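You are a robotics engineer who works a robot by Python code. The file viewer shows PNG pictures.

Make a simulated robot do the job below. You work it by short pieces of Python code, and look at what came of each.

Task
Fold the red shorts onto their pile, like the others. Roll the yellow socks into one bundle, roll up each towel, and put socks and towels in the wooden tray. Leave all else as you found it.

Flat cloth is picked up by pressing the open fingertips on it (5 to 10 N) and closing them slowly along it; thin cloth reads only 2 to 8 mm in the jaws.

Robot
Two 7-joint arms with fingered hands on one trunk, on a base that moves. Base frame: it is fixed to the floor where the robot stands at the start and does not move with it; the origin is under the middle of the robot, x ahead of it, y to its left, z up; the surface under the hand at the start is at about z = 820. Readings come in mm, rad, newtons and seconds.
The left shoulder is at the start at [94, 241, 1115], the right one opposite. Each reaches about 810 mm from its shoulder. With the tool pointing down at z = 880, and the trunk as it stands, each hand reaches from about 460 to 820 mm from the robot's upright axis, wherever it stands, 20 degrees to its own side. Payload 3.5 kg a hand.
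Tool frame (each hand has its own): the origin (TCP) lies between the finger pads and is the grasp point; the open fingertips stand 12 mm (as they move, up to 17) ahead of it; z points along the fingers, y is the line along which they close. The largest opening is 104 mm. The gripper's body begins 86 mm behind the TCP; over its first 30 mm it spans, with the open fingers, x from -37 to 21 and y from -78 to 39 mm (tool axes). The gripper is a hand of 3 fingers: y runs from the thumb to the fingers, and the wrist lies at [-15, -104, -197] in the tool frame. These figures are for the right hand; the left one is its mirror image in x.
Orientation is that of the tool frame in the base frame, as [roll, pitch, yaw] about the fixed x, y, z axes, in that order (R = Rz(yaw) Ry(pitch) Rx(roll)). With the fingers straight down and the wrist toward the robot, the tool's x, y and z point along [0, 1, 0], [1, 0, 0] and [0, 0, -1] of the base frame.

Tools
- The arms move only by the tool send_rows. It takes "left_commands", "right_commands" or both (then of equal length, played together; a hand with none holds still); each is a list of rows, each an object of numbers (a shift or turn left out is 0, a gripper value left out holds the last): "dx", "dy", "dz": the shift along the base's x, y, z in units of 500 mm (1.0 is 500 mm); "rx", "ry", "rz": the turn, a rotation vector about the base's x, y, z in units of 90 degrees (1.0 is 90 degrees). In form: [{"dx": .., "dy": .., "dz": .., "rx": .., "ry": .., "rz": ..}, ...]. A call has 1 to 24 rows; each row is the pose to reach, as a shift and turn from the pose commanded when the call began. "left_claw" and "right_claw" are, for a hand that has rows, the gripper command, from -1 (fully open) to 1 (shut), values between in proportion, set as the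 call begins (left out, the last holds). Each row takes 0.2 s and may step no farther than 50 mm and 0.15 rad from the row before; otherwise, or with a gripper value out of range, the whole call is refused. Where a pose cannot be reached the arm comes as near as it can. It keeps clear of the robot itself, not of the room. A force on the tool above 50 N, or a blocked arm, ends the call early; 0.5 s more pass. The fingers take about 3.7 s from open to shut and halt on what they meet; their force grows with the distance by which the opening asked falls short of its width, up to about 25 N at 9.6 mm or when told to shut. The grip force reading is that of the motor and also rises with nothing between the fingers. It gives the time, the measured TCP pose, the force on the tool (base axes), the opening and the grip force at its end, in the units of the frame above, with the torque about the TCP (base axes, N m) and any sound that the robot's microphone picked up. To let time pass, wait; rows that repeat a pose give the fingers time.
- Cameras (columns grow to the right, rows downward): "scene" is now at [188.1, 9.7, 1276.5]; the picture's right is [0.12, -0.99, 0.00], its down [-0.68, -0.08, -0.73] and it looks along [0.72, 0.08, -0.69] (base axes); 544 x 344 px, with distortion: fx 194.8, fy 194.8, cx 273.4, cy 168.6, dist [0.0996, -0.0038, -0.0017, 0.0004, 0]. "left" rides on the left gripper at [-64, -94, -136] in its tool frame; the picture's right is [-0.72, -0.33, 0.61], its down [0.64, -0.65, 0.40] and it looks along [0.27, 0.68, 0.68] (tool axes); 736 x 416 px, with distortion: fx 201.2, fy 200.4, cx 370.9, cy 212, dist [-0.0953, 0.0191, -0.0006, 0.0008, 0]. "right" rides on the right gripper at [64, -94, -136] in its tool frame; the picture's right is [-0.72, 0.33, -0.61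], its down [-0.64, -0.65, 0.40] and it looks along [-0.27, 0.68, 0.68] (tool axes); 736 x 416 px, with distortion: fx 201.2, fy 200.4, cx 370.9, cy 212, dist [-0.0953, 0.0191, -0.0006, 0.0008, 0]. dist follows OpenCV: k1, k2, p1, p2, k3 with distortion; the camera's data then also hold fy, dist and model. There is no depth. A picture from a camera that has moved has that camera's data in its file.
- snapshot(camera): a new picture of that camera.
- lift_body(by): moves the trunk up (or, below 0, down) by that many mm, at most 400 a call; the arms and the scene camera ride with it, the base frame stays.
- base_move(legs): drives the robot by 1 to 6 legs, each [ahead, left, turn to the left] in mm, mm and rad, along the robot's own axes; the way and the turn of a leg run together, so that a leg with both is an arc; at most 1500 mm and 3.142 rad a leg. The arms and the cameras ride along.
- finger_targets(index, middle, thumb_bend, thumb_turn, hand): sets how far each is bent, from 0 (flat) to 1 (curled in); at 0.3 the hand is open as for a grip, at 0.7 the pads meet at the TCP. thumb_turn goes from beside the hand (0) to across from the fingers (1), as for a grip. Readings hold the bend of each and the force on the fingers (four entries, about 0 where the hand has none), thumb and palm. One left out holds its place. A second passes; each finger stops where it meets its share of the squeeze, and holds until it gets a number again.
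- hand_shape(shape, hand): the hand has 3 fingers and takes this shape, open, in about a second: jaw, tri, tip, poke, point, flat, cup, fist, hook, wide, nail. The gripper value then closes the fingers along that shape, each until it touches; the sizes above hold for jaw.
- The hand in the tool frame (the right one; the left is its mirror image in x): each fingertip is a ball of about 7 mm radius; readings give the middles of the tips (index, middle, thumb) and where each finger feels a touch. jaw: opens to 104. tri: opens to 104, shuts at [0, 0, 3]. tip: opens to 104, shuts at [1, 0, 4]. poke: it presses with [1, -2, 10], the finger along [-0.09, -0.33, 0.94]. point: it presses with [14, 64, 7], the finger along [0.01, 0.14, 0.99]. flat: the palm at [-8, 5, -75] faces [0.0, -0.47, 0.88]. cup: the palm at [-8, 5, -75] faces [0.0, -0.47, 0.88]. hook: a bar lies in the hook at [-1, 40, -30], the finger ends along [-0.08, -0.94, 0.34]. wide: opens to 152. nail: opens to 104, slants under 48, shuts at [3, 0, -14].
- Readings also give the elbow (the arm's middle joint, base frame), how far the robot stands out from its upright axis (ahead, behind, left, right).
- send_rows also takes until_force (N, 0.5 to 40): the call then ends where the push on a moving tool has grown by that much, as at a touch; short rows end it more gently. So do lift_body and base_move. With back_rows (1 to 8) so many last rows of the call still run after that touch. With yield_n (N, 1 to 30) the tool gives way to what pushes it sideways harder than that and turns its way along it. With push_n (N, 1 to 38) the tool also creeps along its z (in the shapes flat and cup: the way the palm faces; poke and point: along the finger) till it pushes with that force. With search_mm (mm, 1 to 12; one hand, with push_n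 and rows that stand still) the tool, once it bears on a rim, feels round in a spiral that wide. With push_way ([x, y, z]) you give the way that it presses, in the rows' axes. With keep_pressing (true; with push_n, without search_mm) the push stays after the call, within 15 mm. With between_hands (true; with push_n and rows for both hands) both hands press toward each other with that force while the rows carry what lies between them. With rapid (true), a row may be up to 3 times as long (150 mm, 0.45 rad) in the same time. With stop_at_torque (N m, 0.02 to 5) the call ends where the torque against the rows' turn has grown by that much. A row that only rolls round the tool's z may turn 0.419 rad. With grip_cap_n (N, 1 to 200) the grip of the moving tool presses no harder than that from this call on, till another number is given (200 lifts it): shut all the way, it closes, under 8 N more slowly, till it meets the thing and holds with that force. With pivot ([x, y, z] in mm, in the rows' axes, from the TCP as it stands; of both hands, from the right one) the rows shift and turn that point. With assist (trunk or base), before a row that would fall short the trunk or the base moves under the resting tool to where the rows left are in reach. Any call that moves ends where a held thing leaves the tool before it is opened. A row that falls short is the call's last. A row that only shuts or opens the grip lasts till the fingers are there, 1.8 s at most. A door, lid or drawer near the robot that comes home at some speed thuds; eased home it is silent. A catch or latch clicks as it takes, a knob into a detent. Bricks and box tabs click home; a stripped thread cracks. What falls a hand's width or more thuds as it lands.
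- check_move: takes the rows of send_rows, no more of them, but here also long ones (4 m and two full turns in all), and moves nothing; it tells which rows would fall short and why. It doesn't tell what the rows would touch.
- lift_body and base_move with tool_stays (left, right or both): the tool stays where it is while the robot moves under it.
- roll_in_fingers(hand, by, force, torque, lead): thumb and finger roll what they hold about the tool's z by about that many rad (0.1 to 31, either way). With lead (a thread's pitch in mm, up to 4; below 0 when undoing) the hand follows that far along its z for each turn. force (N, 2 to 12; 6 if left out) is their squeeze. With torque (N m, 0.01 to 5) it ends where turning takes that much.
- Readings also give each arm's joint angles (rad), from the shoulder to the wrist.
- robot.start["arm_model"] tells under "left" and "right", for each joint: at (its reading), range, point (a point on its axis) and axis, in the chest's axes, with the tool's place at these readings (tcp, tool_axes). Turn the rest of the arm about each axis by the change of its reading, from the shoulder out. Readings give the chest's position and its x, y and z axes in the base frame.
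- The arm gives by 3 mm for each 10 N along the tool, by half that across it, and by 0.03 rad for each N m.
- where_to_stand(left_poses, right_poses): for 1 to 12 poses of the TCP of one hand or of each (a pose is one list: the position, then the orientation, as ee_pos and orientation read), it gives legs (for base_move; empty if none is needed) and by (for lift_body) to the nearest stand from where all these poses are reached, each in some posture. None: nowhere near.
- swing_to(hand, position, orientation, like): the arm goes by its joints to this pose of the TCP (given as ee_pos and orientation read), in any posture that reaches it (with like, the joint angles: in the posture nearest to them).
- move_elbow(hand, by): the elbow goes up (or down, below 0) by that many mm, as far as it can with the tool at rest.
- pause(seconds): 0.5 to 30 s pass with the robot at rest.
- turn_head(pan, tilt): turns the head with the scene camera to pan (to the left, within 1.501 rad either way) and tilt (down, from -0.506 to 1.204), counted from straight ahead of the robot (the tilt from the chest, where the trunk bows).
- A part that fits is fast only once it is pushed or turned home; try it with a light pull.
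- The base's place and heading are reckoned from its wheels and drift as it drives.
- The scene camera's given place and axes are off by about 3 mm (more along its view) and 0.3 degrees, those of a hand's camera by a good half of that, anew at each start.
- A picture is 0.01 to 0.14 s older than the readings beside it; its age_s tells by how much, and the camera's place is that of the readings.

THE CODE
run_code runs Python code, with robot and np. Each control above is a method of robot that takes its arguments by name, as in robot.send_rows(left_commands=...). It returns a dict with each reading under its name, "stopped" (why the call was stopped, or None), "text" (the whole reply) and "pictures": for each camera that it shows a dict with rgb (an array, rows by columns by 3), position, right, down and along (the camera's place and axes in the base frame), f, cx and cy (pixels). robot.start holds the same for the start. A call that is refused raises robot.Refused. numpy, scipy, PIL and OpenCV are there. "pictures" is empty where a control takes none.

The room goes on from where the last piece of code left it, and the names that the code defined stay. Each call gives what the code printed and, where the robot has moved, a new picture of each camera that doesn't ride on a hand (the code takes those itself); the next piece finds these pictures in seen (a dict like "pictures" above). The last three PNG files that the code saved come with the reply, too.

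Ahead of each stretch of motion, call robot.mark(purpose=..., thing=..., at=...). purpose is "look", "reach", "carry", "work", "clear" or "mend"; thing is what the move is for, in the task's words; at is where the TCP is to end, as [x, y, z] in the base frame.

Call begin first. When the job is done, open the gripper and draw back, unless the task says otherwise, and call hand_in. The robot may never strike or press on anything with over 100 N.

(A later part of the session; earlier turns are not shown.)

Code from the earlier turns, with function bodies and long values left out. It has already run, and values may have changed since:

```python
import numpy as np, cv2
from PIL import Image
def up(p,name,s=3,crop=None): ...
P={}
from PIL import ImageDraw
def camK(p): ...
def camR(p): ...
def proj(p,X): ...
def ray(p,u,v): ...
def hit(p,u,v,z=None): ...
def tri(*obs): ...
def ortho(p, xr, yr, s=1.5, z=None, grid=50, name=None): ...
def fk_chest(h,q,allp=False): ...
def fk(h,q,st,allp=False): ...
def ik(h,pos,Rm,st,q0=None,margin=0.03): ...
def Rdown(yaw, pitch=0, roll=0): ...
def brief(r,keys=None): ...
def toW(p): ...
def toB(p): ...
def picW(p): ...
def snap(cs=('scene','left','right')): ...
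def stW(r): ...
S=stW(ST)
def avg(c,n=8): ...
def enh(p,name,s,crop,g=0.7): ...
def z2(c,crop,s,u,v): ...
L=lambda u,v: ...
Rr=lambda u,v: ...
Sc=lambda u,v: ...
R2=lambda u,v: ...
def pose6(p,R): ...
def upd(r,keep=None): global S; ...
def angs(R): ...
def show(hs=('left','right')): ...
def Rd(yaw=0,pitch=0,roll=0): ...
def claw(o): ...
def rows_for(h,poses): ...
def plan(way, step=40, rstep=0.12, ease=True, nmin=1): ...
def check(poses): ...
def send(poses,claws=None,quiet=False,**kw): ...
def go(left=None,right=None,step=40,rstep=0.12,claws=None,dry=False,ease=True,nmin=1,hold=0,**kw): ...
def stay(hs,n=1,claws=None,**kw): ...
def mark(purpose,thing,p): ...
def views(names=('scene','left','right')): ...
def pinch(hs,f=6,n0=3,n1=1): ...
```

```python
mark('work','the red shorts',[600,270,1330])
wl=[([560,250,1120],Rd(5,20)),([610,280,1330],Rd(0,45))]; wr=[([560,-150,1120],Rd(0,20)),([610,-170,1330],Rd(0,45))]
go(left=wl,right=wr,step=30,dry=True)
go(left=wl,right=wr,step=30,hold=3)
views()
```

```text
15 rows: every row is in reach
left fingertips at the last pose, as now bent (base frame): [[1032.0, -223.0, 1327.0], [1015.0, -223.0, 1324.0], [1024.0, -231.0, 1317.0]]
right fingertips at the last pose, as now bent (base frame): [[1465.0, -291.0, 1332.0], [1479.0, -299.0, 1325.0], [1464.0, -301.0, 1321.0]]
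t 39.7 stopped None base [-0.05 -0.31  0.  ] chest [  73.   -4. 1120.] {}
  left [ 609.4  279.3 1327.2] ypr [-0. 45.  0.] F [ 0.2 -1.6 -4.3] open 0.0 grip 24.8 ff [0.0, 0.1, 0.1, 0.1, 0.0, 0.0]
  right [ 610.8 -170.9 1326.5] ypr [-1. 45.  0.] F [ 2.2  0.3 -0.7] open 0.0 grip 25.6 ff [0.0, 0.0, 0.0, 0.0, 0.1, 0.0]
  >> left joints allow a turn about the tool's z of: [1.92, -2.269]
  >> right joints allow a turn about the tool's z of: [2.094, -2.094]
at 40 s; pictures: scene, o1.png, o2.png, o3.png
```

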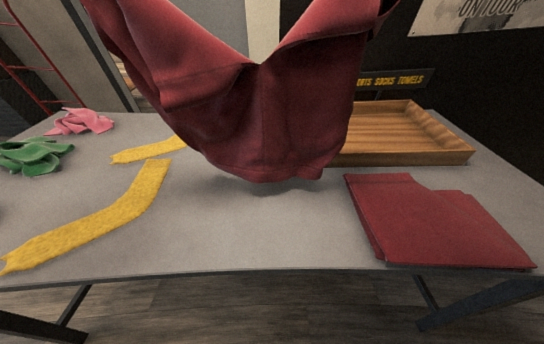

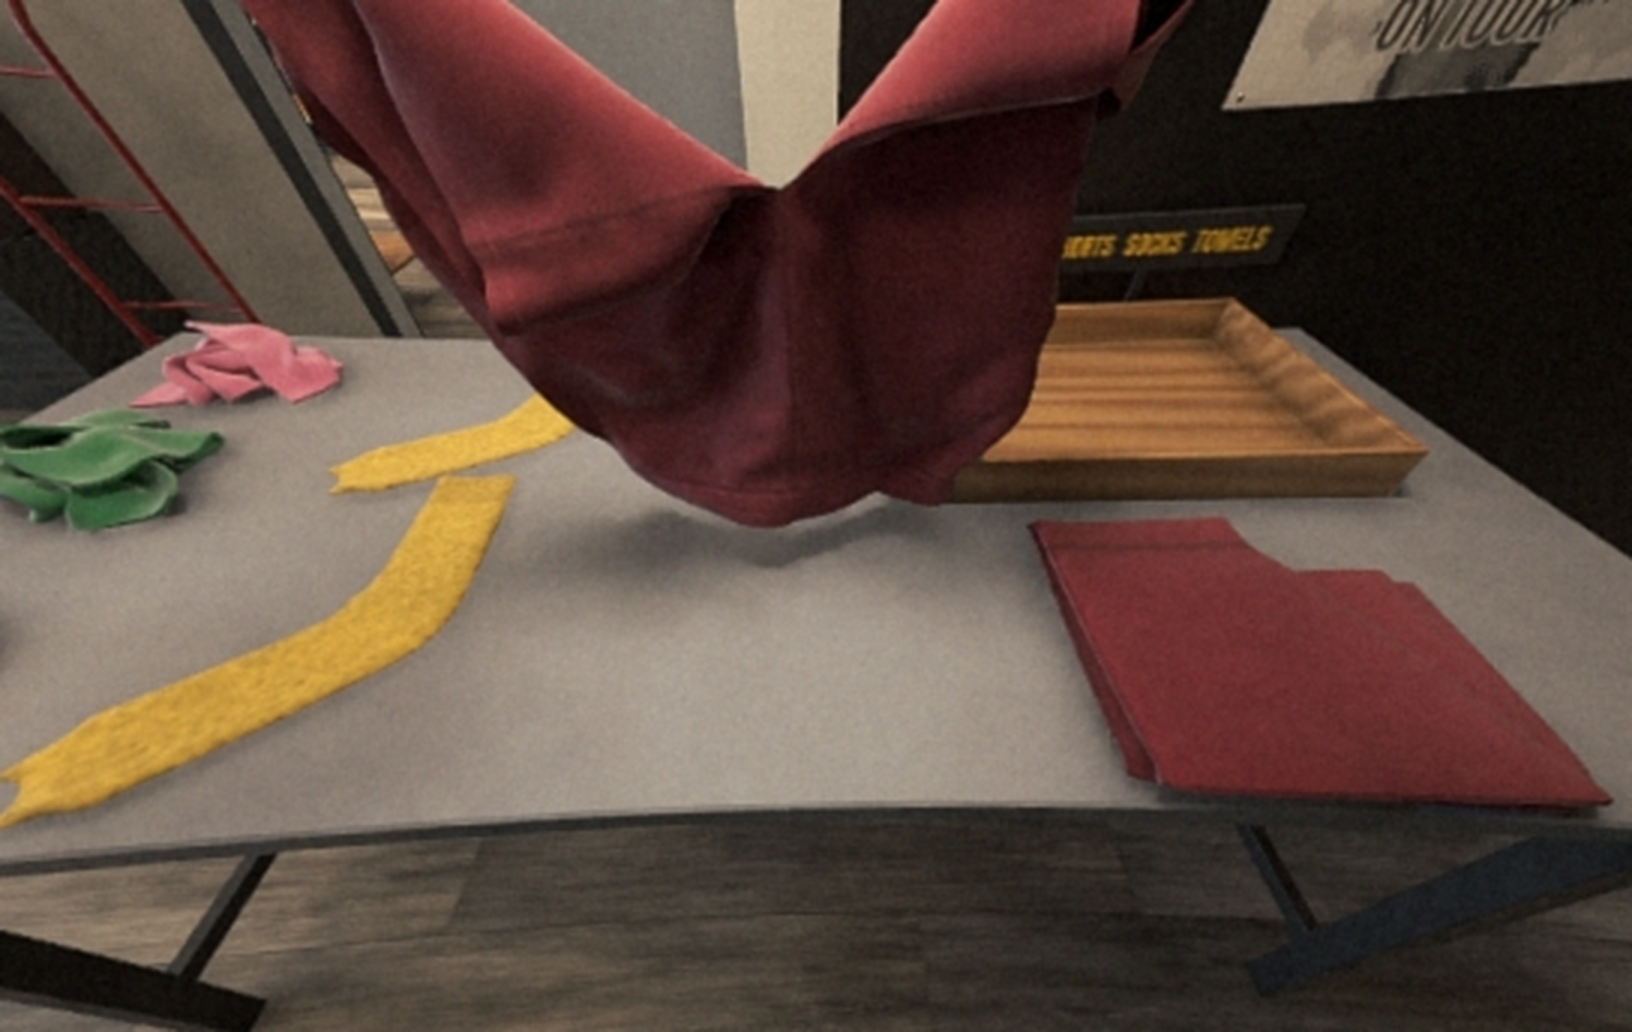

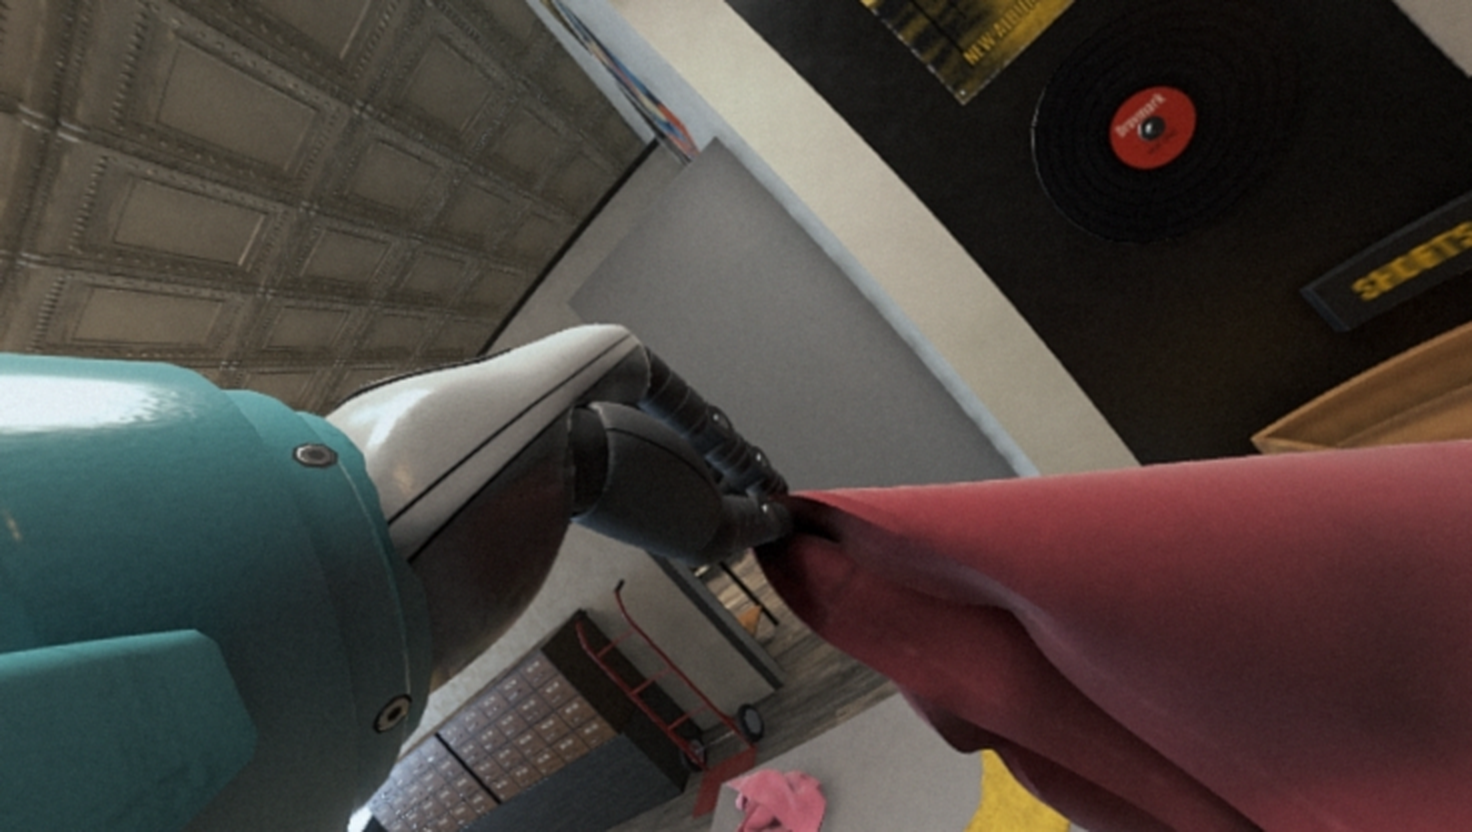

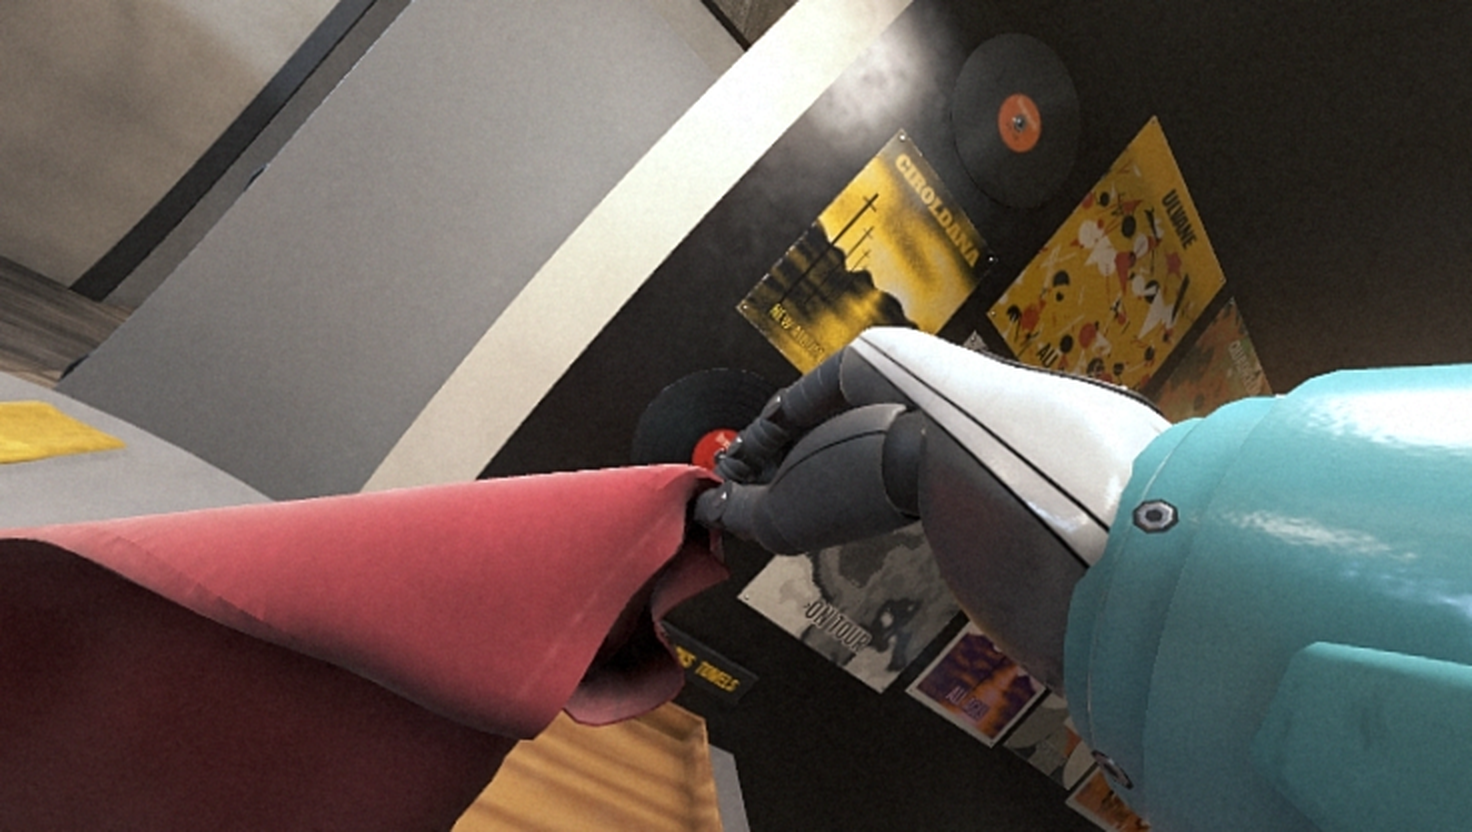

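```python
def vplane(p,x,yr,zr,s=2,name=None,grid=50,g=0.7):
    H=int((zr[1]-zr[0])*s); W=int((yr[1]-yr[0])*s)
    zs=zr[1]-(np.arange(H)+.5)/s; ys=yr[1]-(np.arange(W)+.5)/s
    X=np.stack(np.broadcast_arrays(float(x),ys[None,:],zs[:,None]),-1)
    uv=proj(p,X).astype(np.float32)
    im=cv2.remap(p['rgb'],uv[...,0],uv[...,1],cv2.INTER_CUBIC); im=(255*(im/255.)**g).astype(np.uint8)
    I=Image.fromarray(im); d=ImageDraw.Draw(I,'RGBA')
    for z in range(int(np.ceil(zr[0]/grid))*grid,int(zr[1])+1,grid):
        r=(zr[1]-z)*s; d.line([(0,r),(W,r)],fill=(255,255,255,70)); d.text((2,r+1),str(z),fill=(255,255,0,255))
    for y in range(int(np.ceil(yr[0]/grid))*grid,int(yr[1])+1,grid):
        c=(yr[1]-y)*s; d.line([(c,0),(c,H)],fill=(255,255,255,70)); d.text((c+2,2),str(y),fill=(0,255,255,255))
    I.save(name)
P['scene']=avg('scene')
vplane(P['scene'],615,(-300,400),(780,1330),2,'o1.png',g=0.55)
```

```text
scene noise 2.5686826692886457
at 44 s; pictures: o1.png
```

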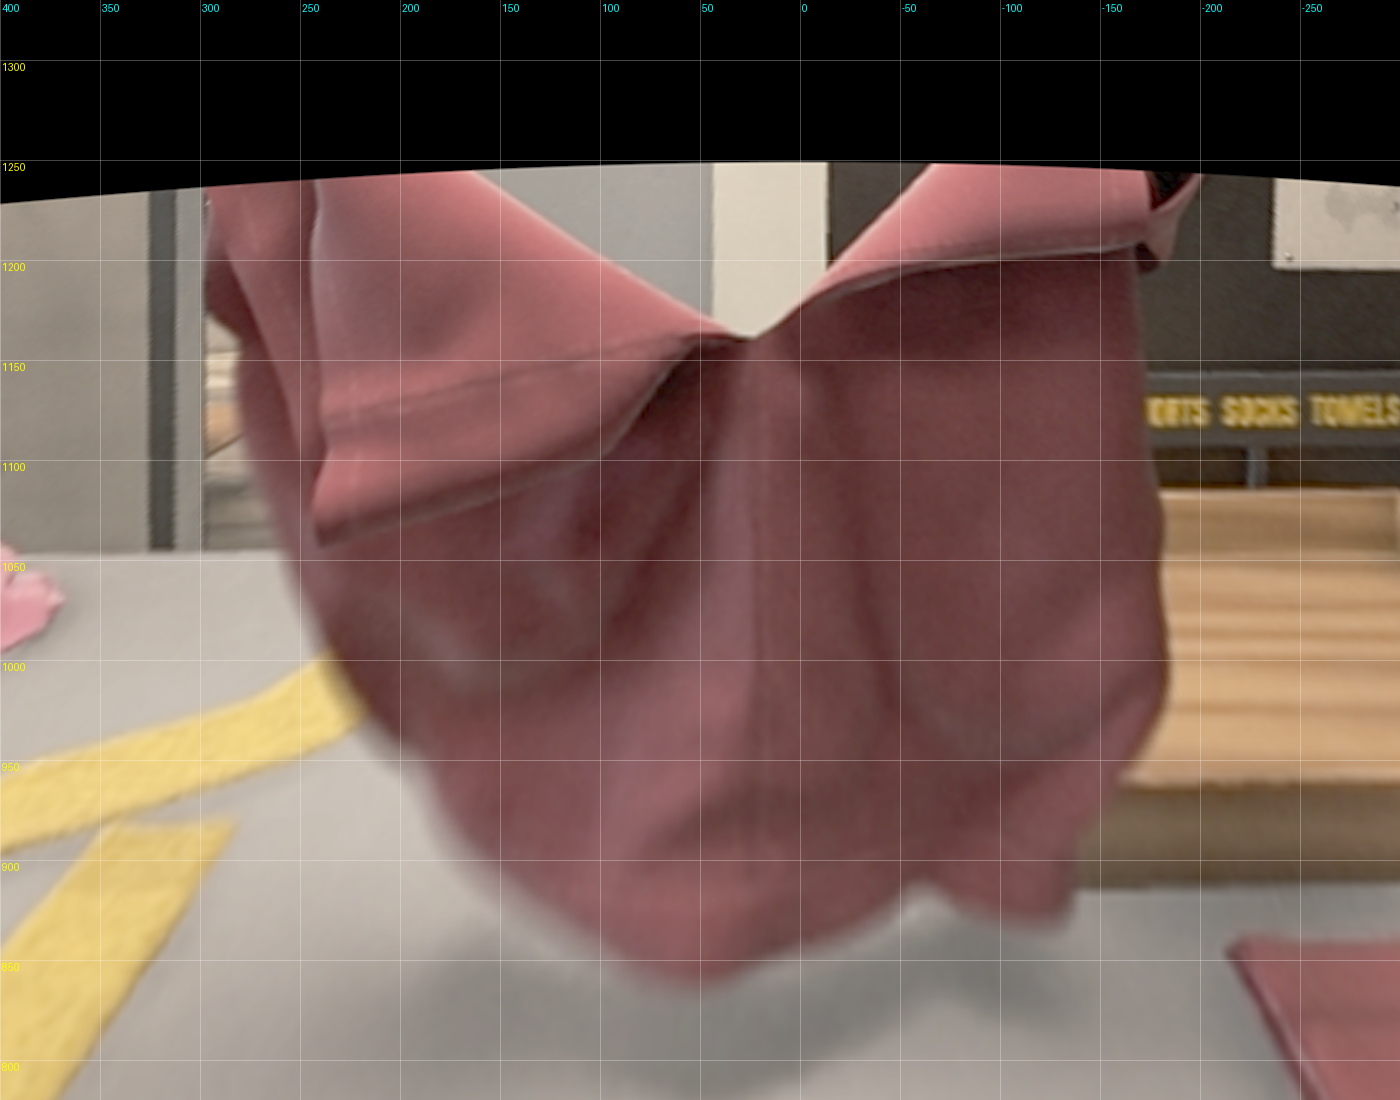

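```python
mark('work','the red shorts',[780,290,870])
wl=[([490,300,1315],Rd(0,45)),([455,310,1265],Rd(0,45)),([540,310,1170],Rd(0,40)),([690,305,1000],Rd(0,35)),([790,295,875],Rd(0,35))]
wr=[([490,-130,1315],Rd(0,45)),([455,-110,1265],Rd(0,45)),([540,-100,1170],Rd(0,40)),([690,-80,1000],Rd(0,35)),([790,-55,875],Rd(0,35))]
_=go(left=wl,right=wr,step=35,dry=True)
```

```text
22 rows: every row is in reach
left fingertips at the last pose, as now bent (base frame): [[1047.0, -43.0, 871.0], [1030.0, -44.0, 868.0], [1039.0, -53.0, 863.0]]
right fingertips at the last pose, as now bent (base frame): [[1382.0, -93.0, 875.0], [1396.0, -103.0, 869.0], [1381.0, -106.0, 867.0]]
at 44 s; pictures: scene
```

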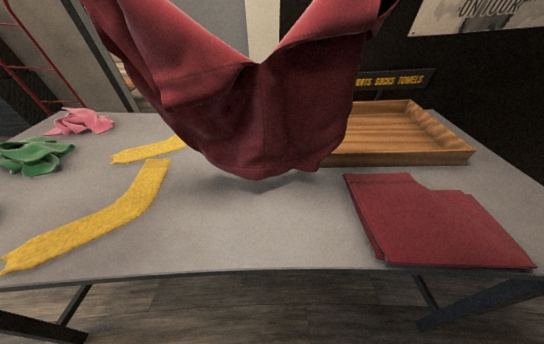

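```python
go(left=wl,right=wr,step=35)
views()
```

```text
t 50.6 stopped None base [-0.05 -0.31  0.  ] chest [  73.   -4. 1119.] {}
  left [789.6 294.2 872.5] ypr [-0. 35.  0.] F [-0.3 -1.3 -1.9] open 0.0 grip 25.0 ff [0.0, 0.0, 0.1, 0.0, 0.0, 0.1]
  right [790.6 -56.4 872.2] ypr [-0. 35. -0.] F [ 1.1 -0.4  1.1] open 0.0 grip 25.7 ff [0.0, 0.0, 0.1, 0.1, 0.0, 0.0]
  >> left joints allow a turn about the tool's z of: [1.047, -1.571]
  >> right joints allow a turn about the tool's z of: [0.698, -1.222]
at 51 s; pictures: scene, o1.png, o2.png, o3.png
```

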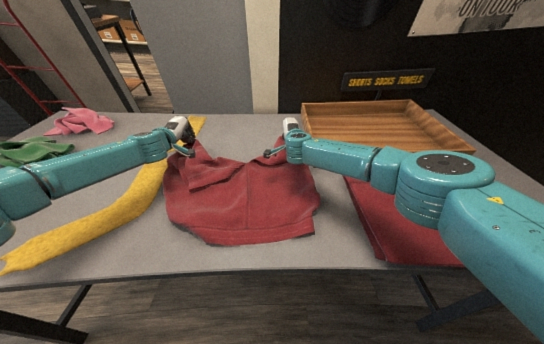

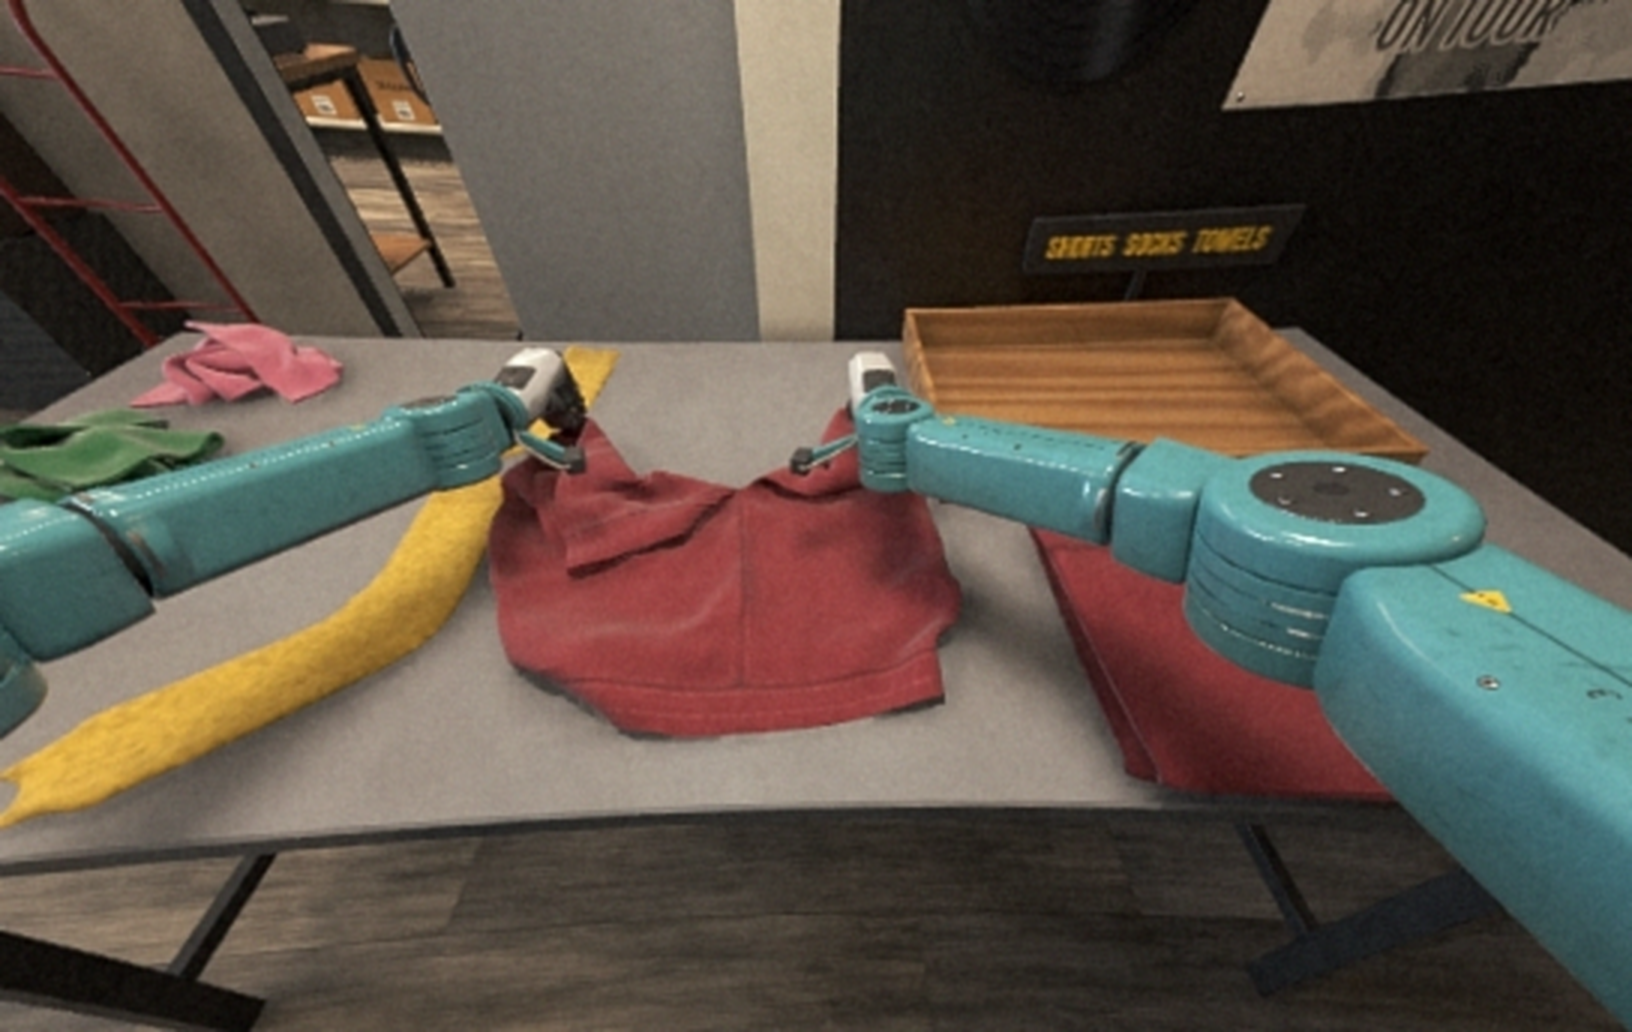

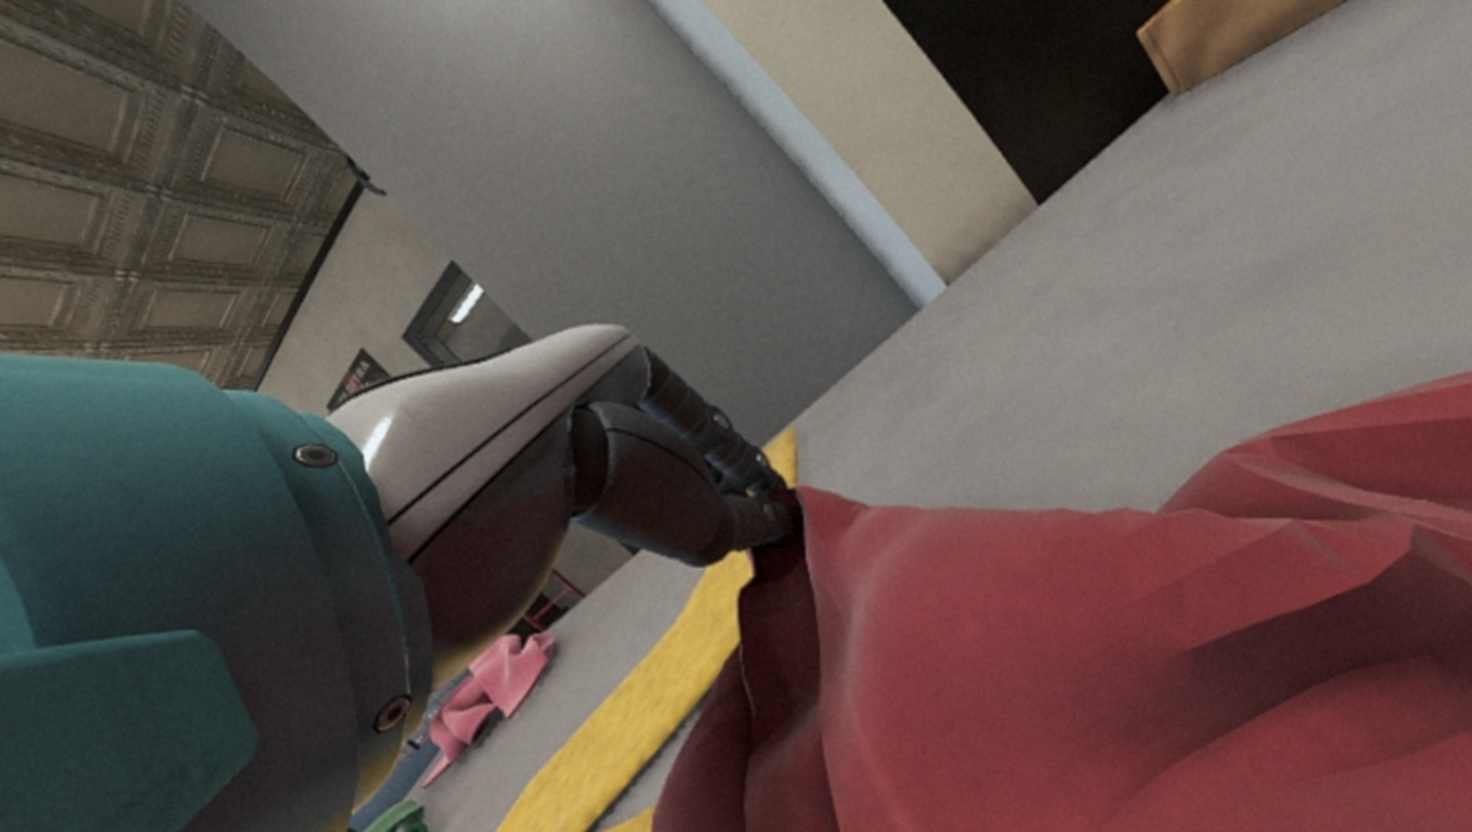

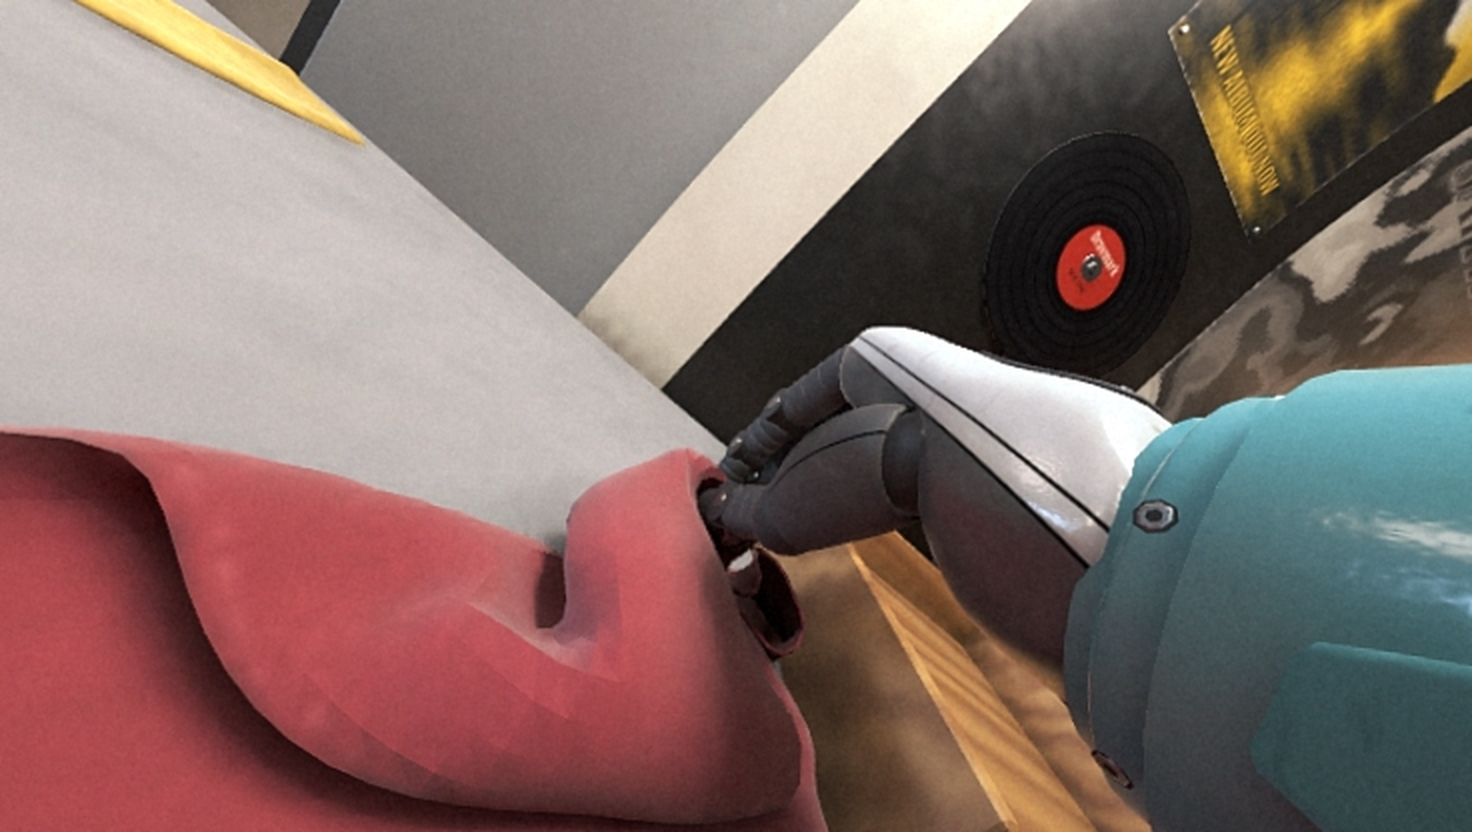

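```python
mark('clear','the red shorts',[770,295,930])
stay(['left','right'],3,claws={'left':45,'right':45},quiet=True)
go(left=[([775,295,930],None),([520,250,1000],Rd(0,5))],right=[([775,-55,935],None),([500,-150,1000],Rd(0,5))],step=45)
snap()
ortho(P['scene'],(340,900),(-250,420),2,name='o1.png',z=830)
up(P['left'],'o2.png',2); up(P['right'],'o3.png',2)
```

```text
t 54.9 stopped None base [ 0.05 -0.3   0.  ] chest [  73.   -4. 1120.] {}
  left [519.1 249.6 996.7] ypr [-0.  5.  0.] F [ 1.  -0.6 -0.6] open 45.5 grip 0.0 ff [0.0, 0.0, 0.1, 0.0, 0.1, 0.0]
  right [ 500.5 -151.   996.6] ypr [-0.  5. -0.] F [-0.2 -0.   0.2] open 44.7 grip 0.1 ff [0.0, 0.0, 0.0, 0.0, 0.0, 0.0]
  >> left joints allow a turn about the tool's z of: [3.665, -2.094]
  >> right joints allow a turn about the tool's z of: [2.269, -4.014]
at 55 s; pictures: scene, o1.png, o2.png, o3.png
```

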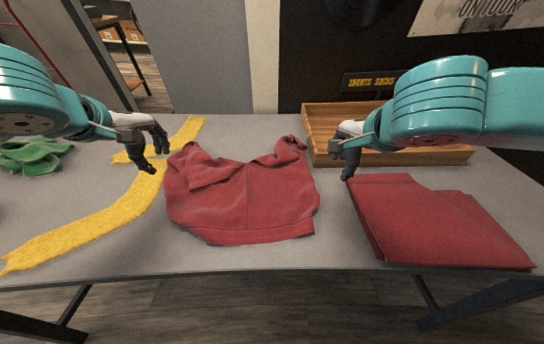

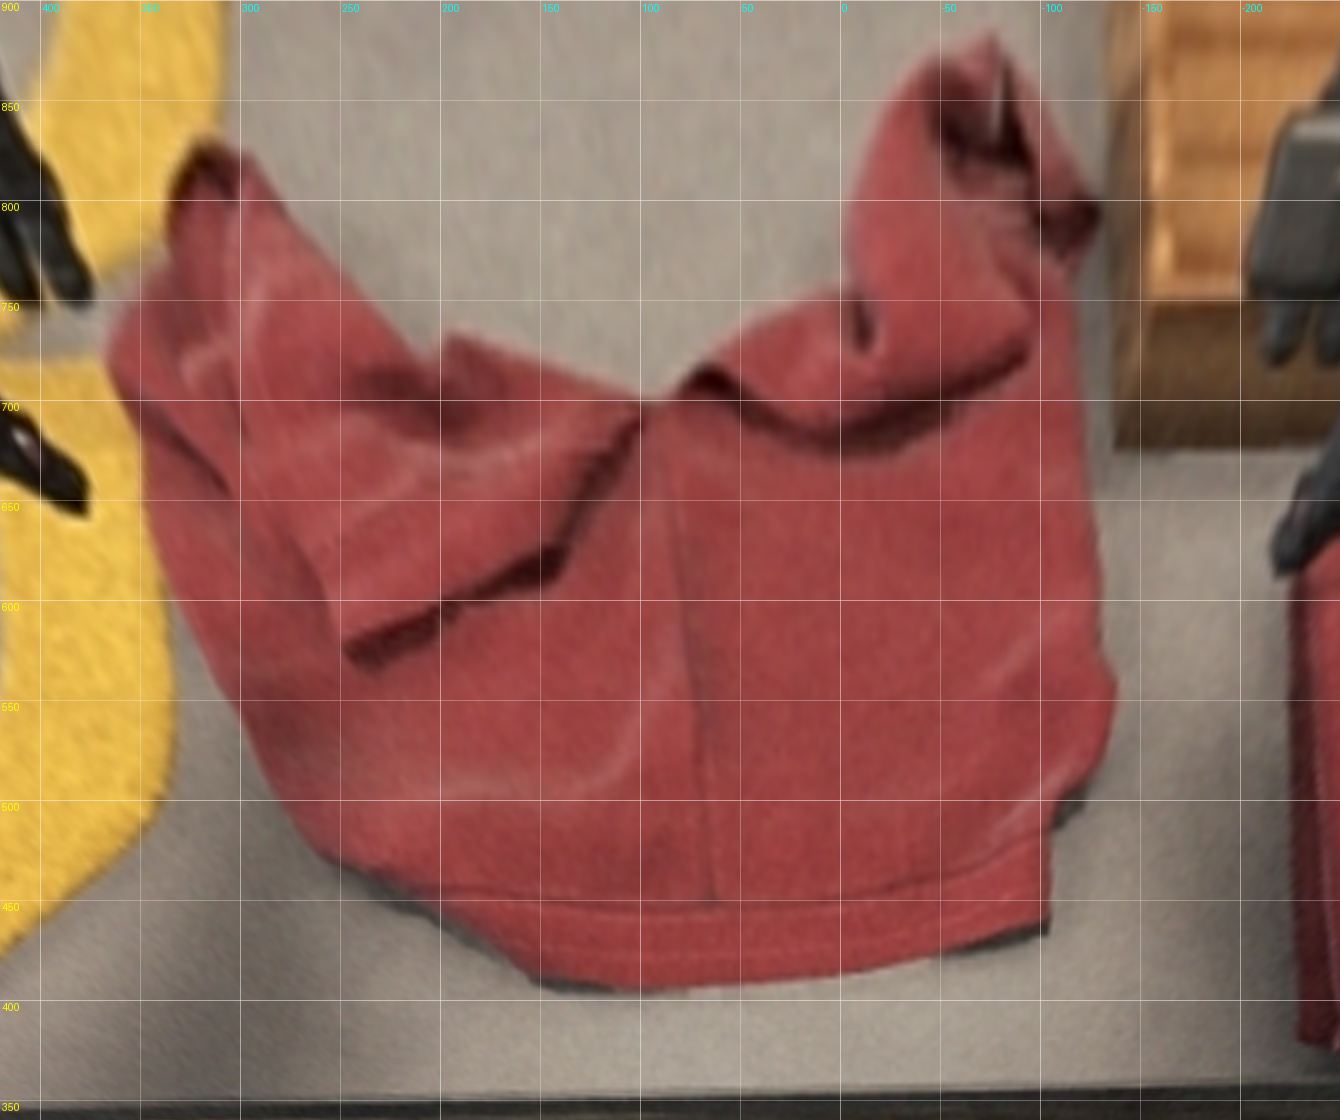

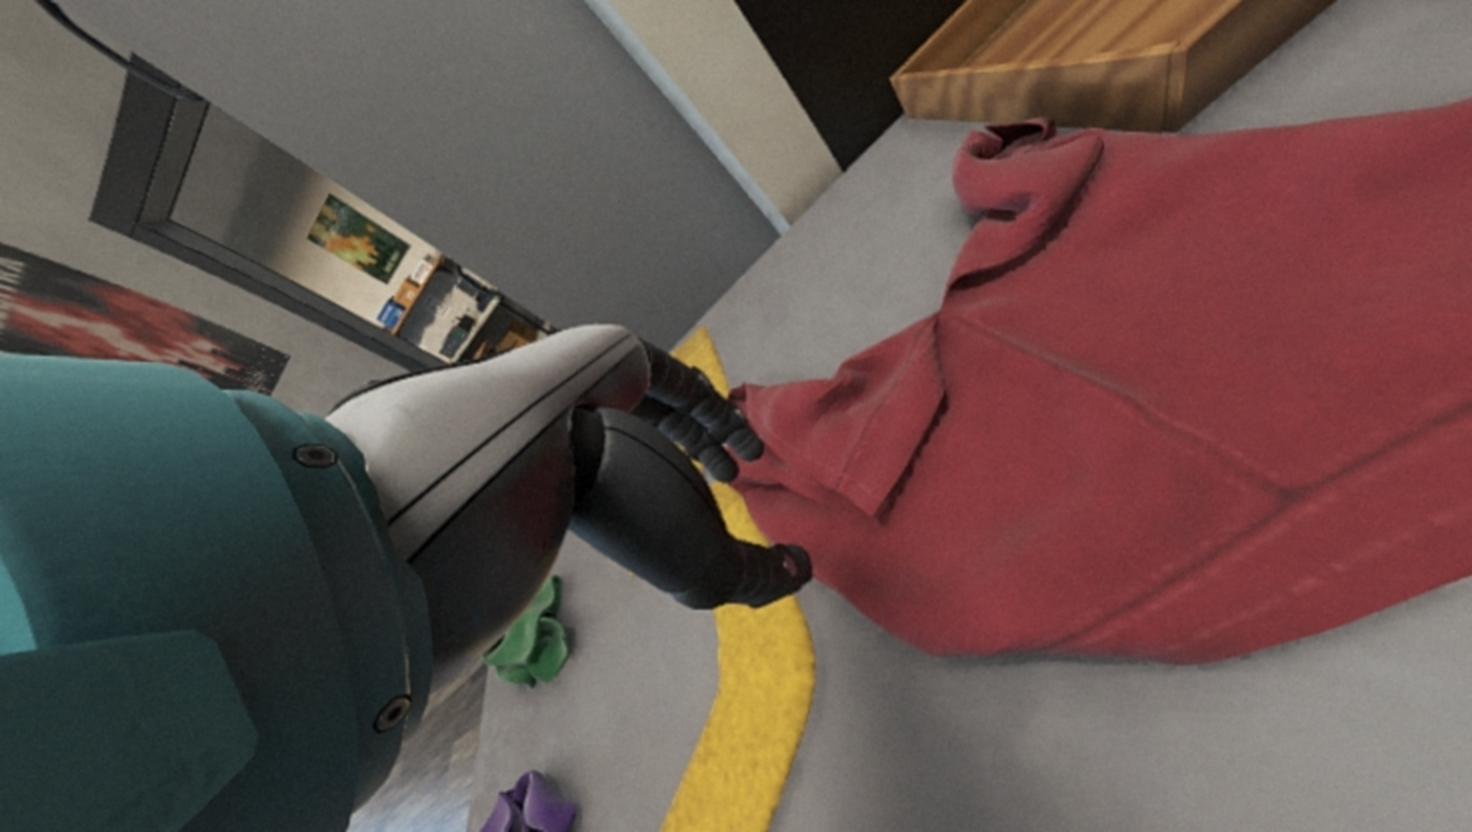

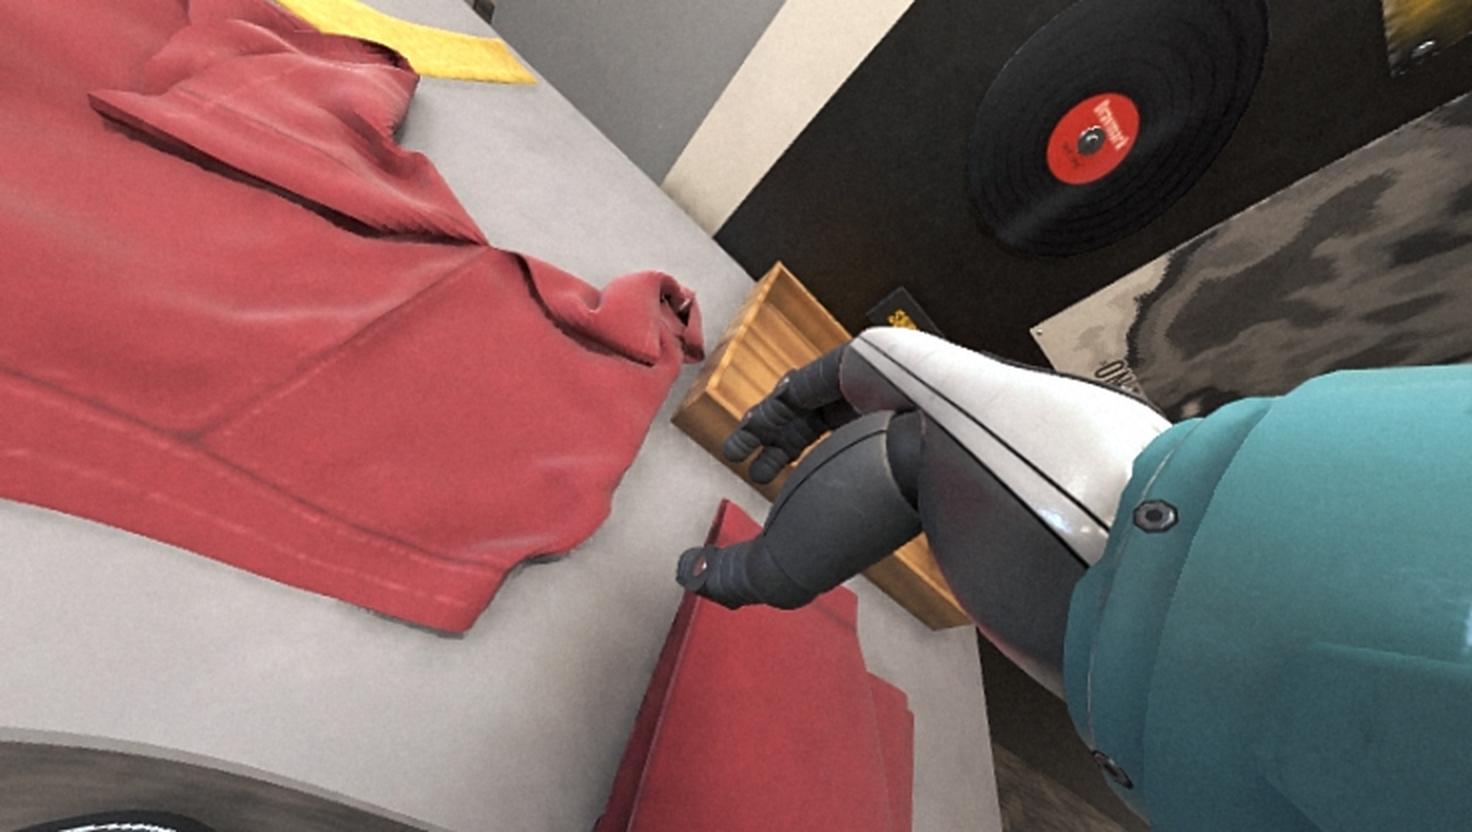

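```python
mark('reach','the red shorts',[508,262,835])
wl=[([512,260,900],Rd(-55)),([508,262,850],Rd(-68))]; wr=[([485,-230,990],Rd(10,2)),([470,-290,980],Rd(20,0))]
go(left=wl,right=wr,claws={'left':54},quiet=True)
go(left=[([508,262,826],None)],step=5,ease=False,until_force=4,quiet=True)
snap(['left']); up(P['left'],'o1.png',2)
pinch(['left'])
mark('work','the red shorts',[500,-120,860])
go(left=[([508,255,870],None),([505,200,960],Rd(-75,10))],step=25)
snap(); up(P['left'],'o2.png',2); up(P['right'],'o3.png',2)
```

```text
t 62.8 stopped None base [ 0.03 -0.2   0.  ] chest [  73.   -4. 1120.] {}
  left [508.  261.1 833.1] ypr [-68.  -0.   1.] F [ 2.5 -0.8  5. ] open 0.0 grip 25.0 ff [0.1, 0.1, 0.1, 0.0, 0.0, 0.1]
  >> left joints allow a turn about the tool's z of: [2.618, -3.142]
t 64.7 stopped None base [-0.05 -0.31  0.  ] chest [  73.   -4. 1119.] {}
  left [504.5 200.6 957.1] ypr [-75.  10.  -0.] F [ 1.2 -0.3 -1.4] open 0.0 grip 24.8 ff [0.0, 0.0, 0.0, 0.0, 0.0, 0.0]
  >> left joints allow a turn about the tool's z of: [2.618, -3.316]
at 65 s; pictures: scene, o1.png, o2.png, o3.png
```

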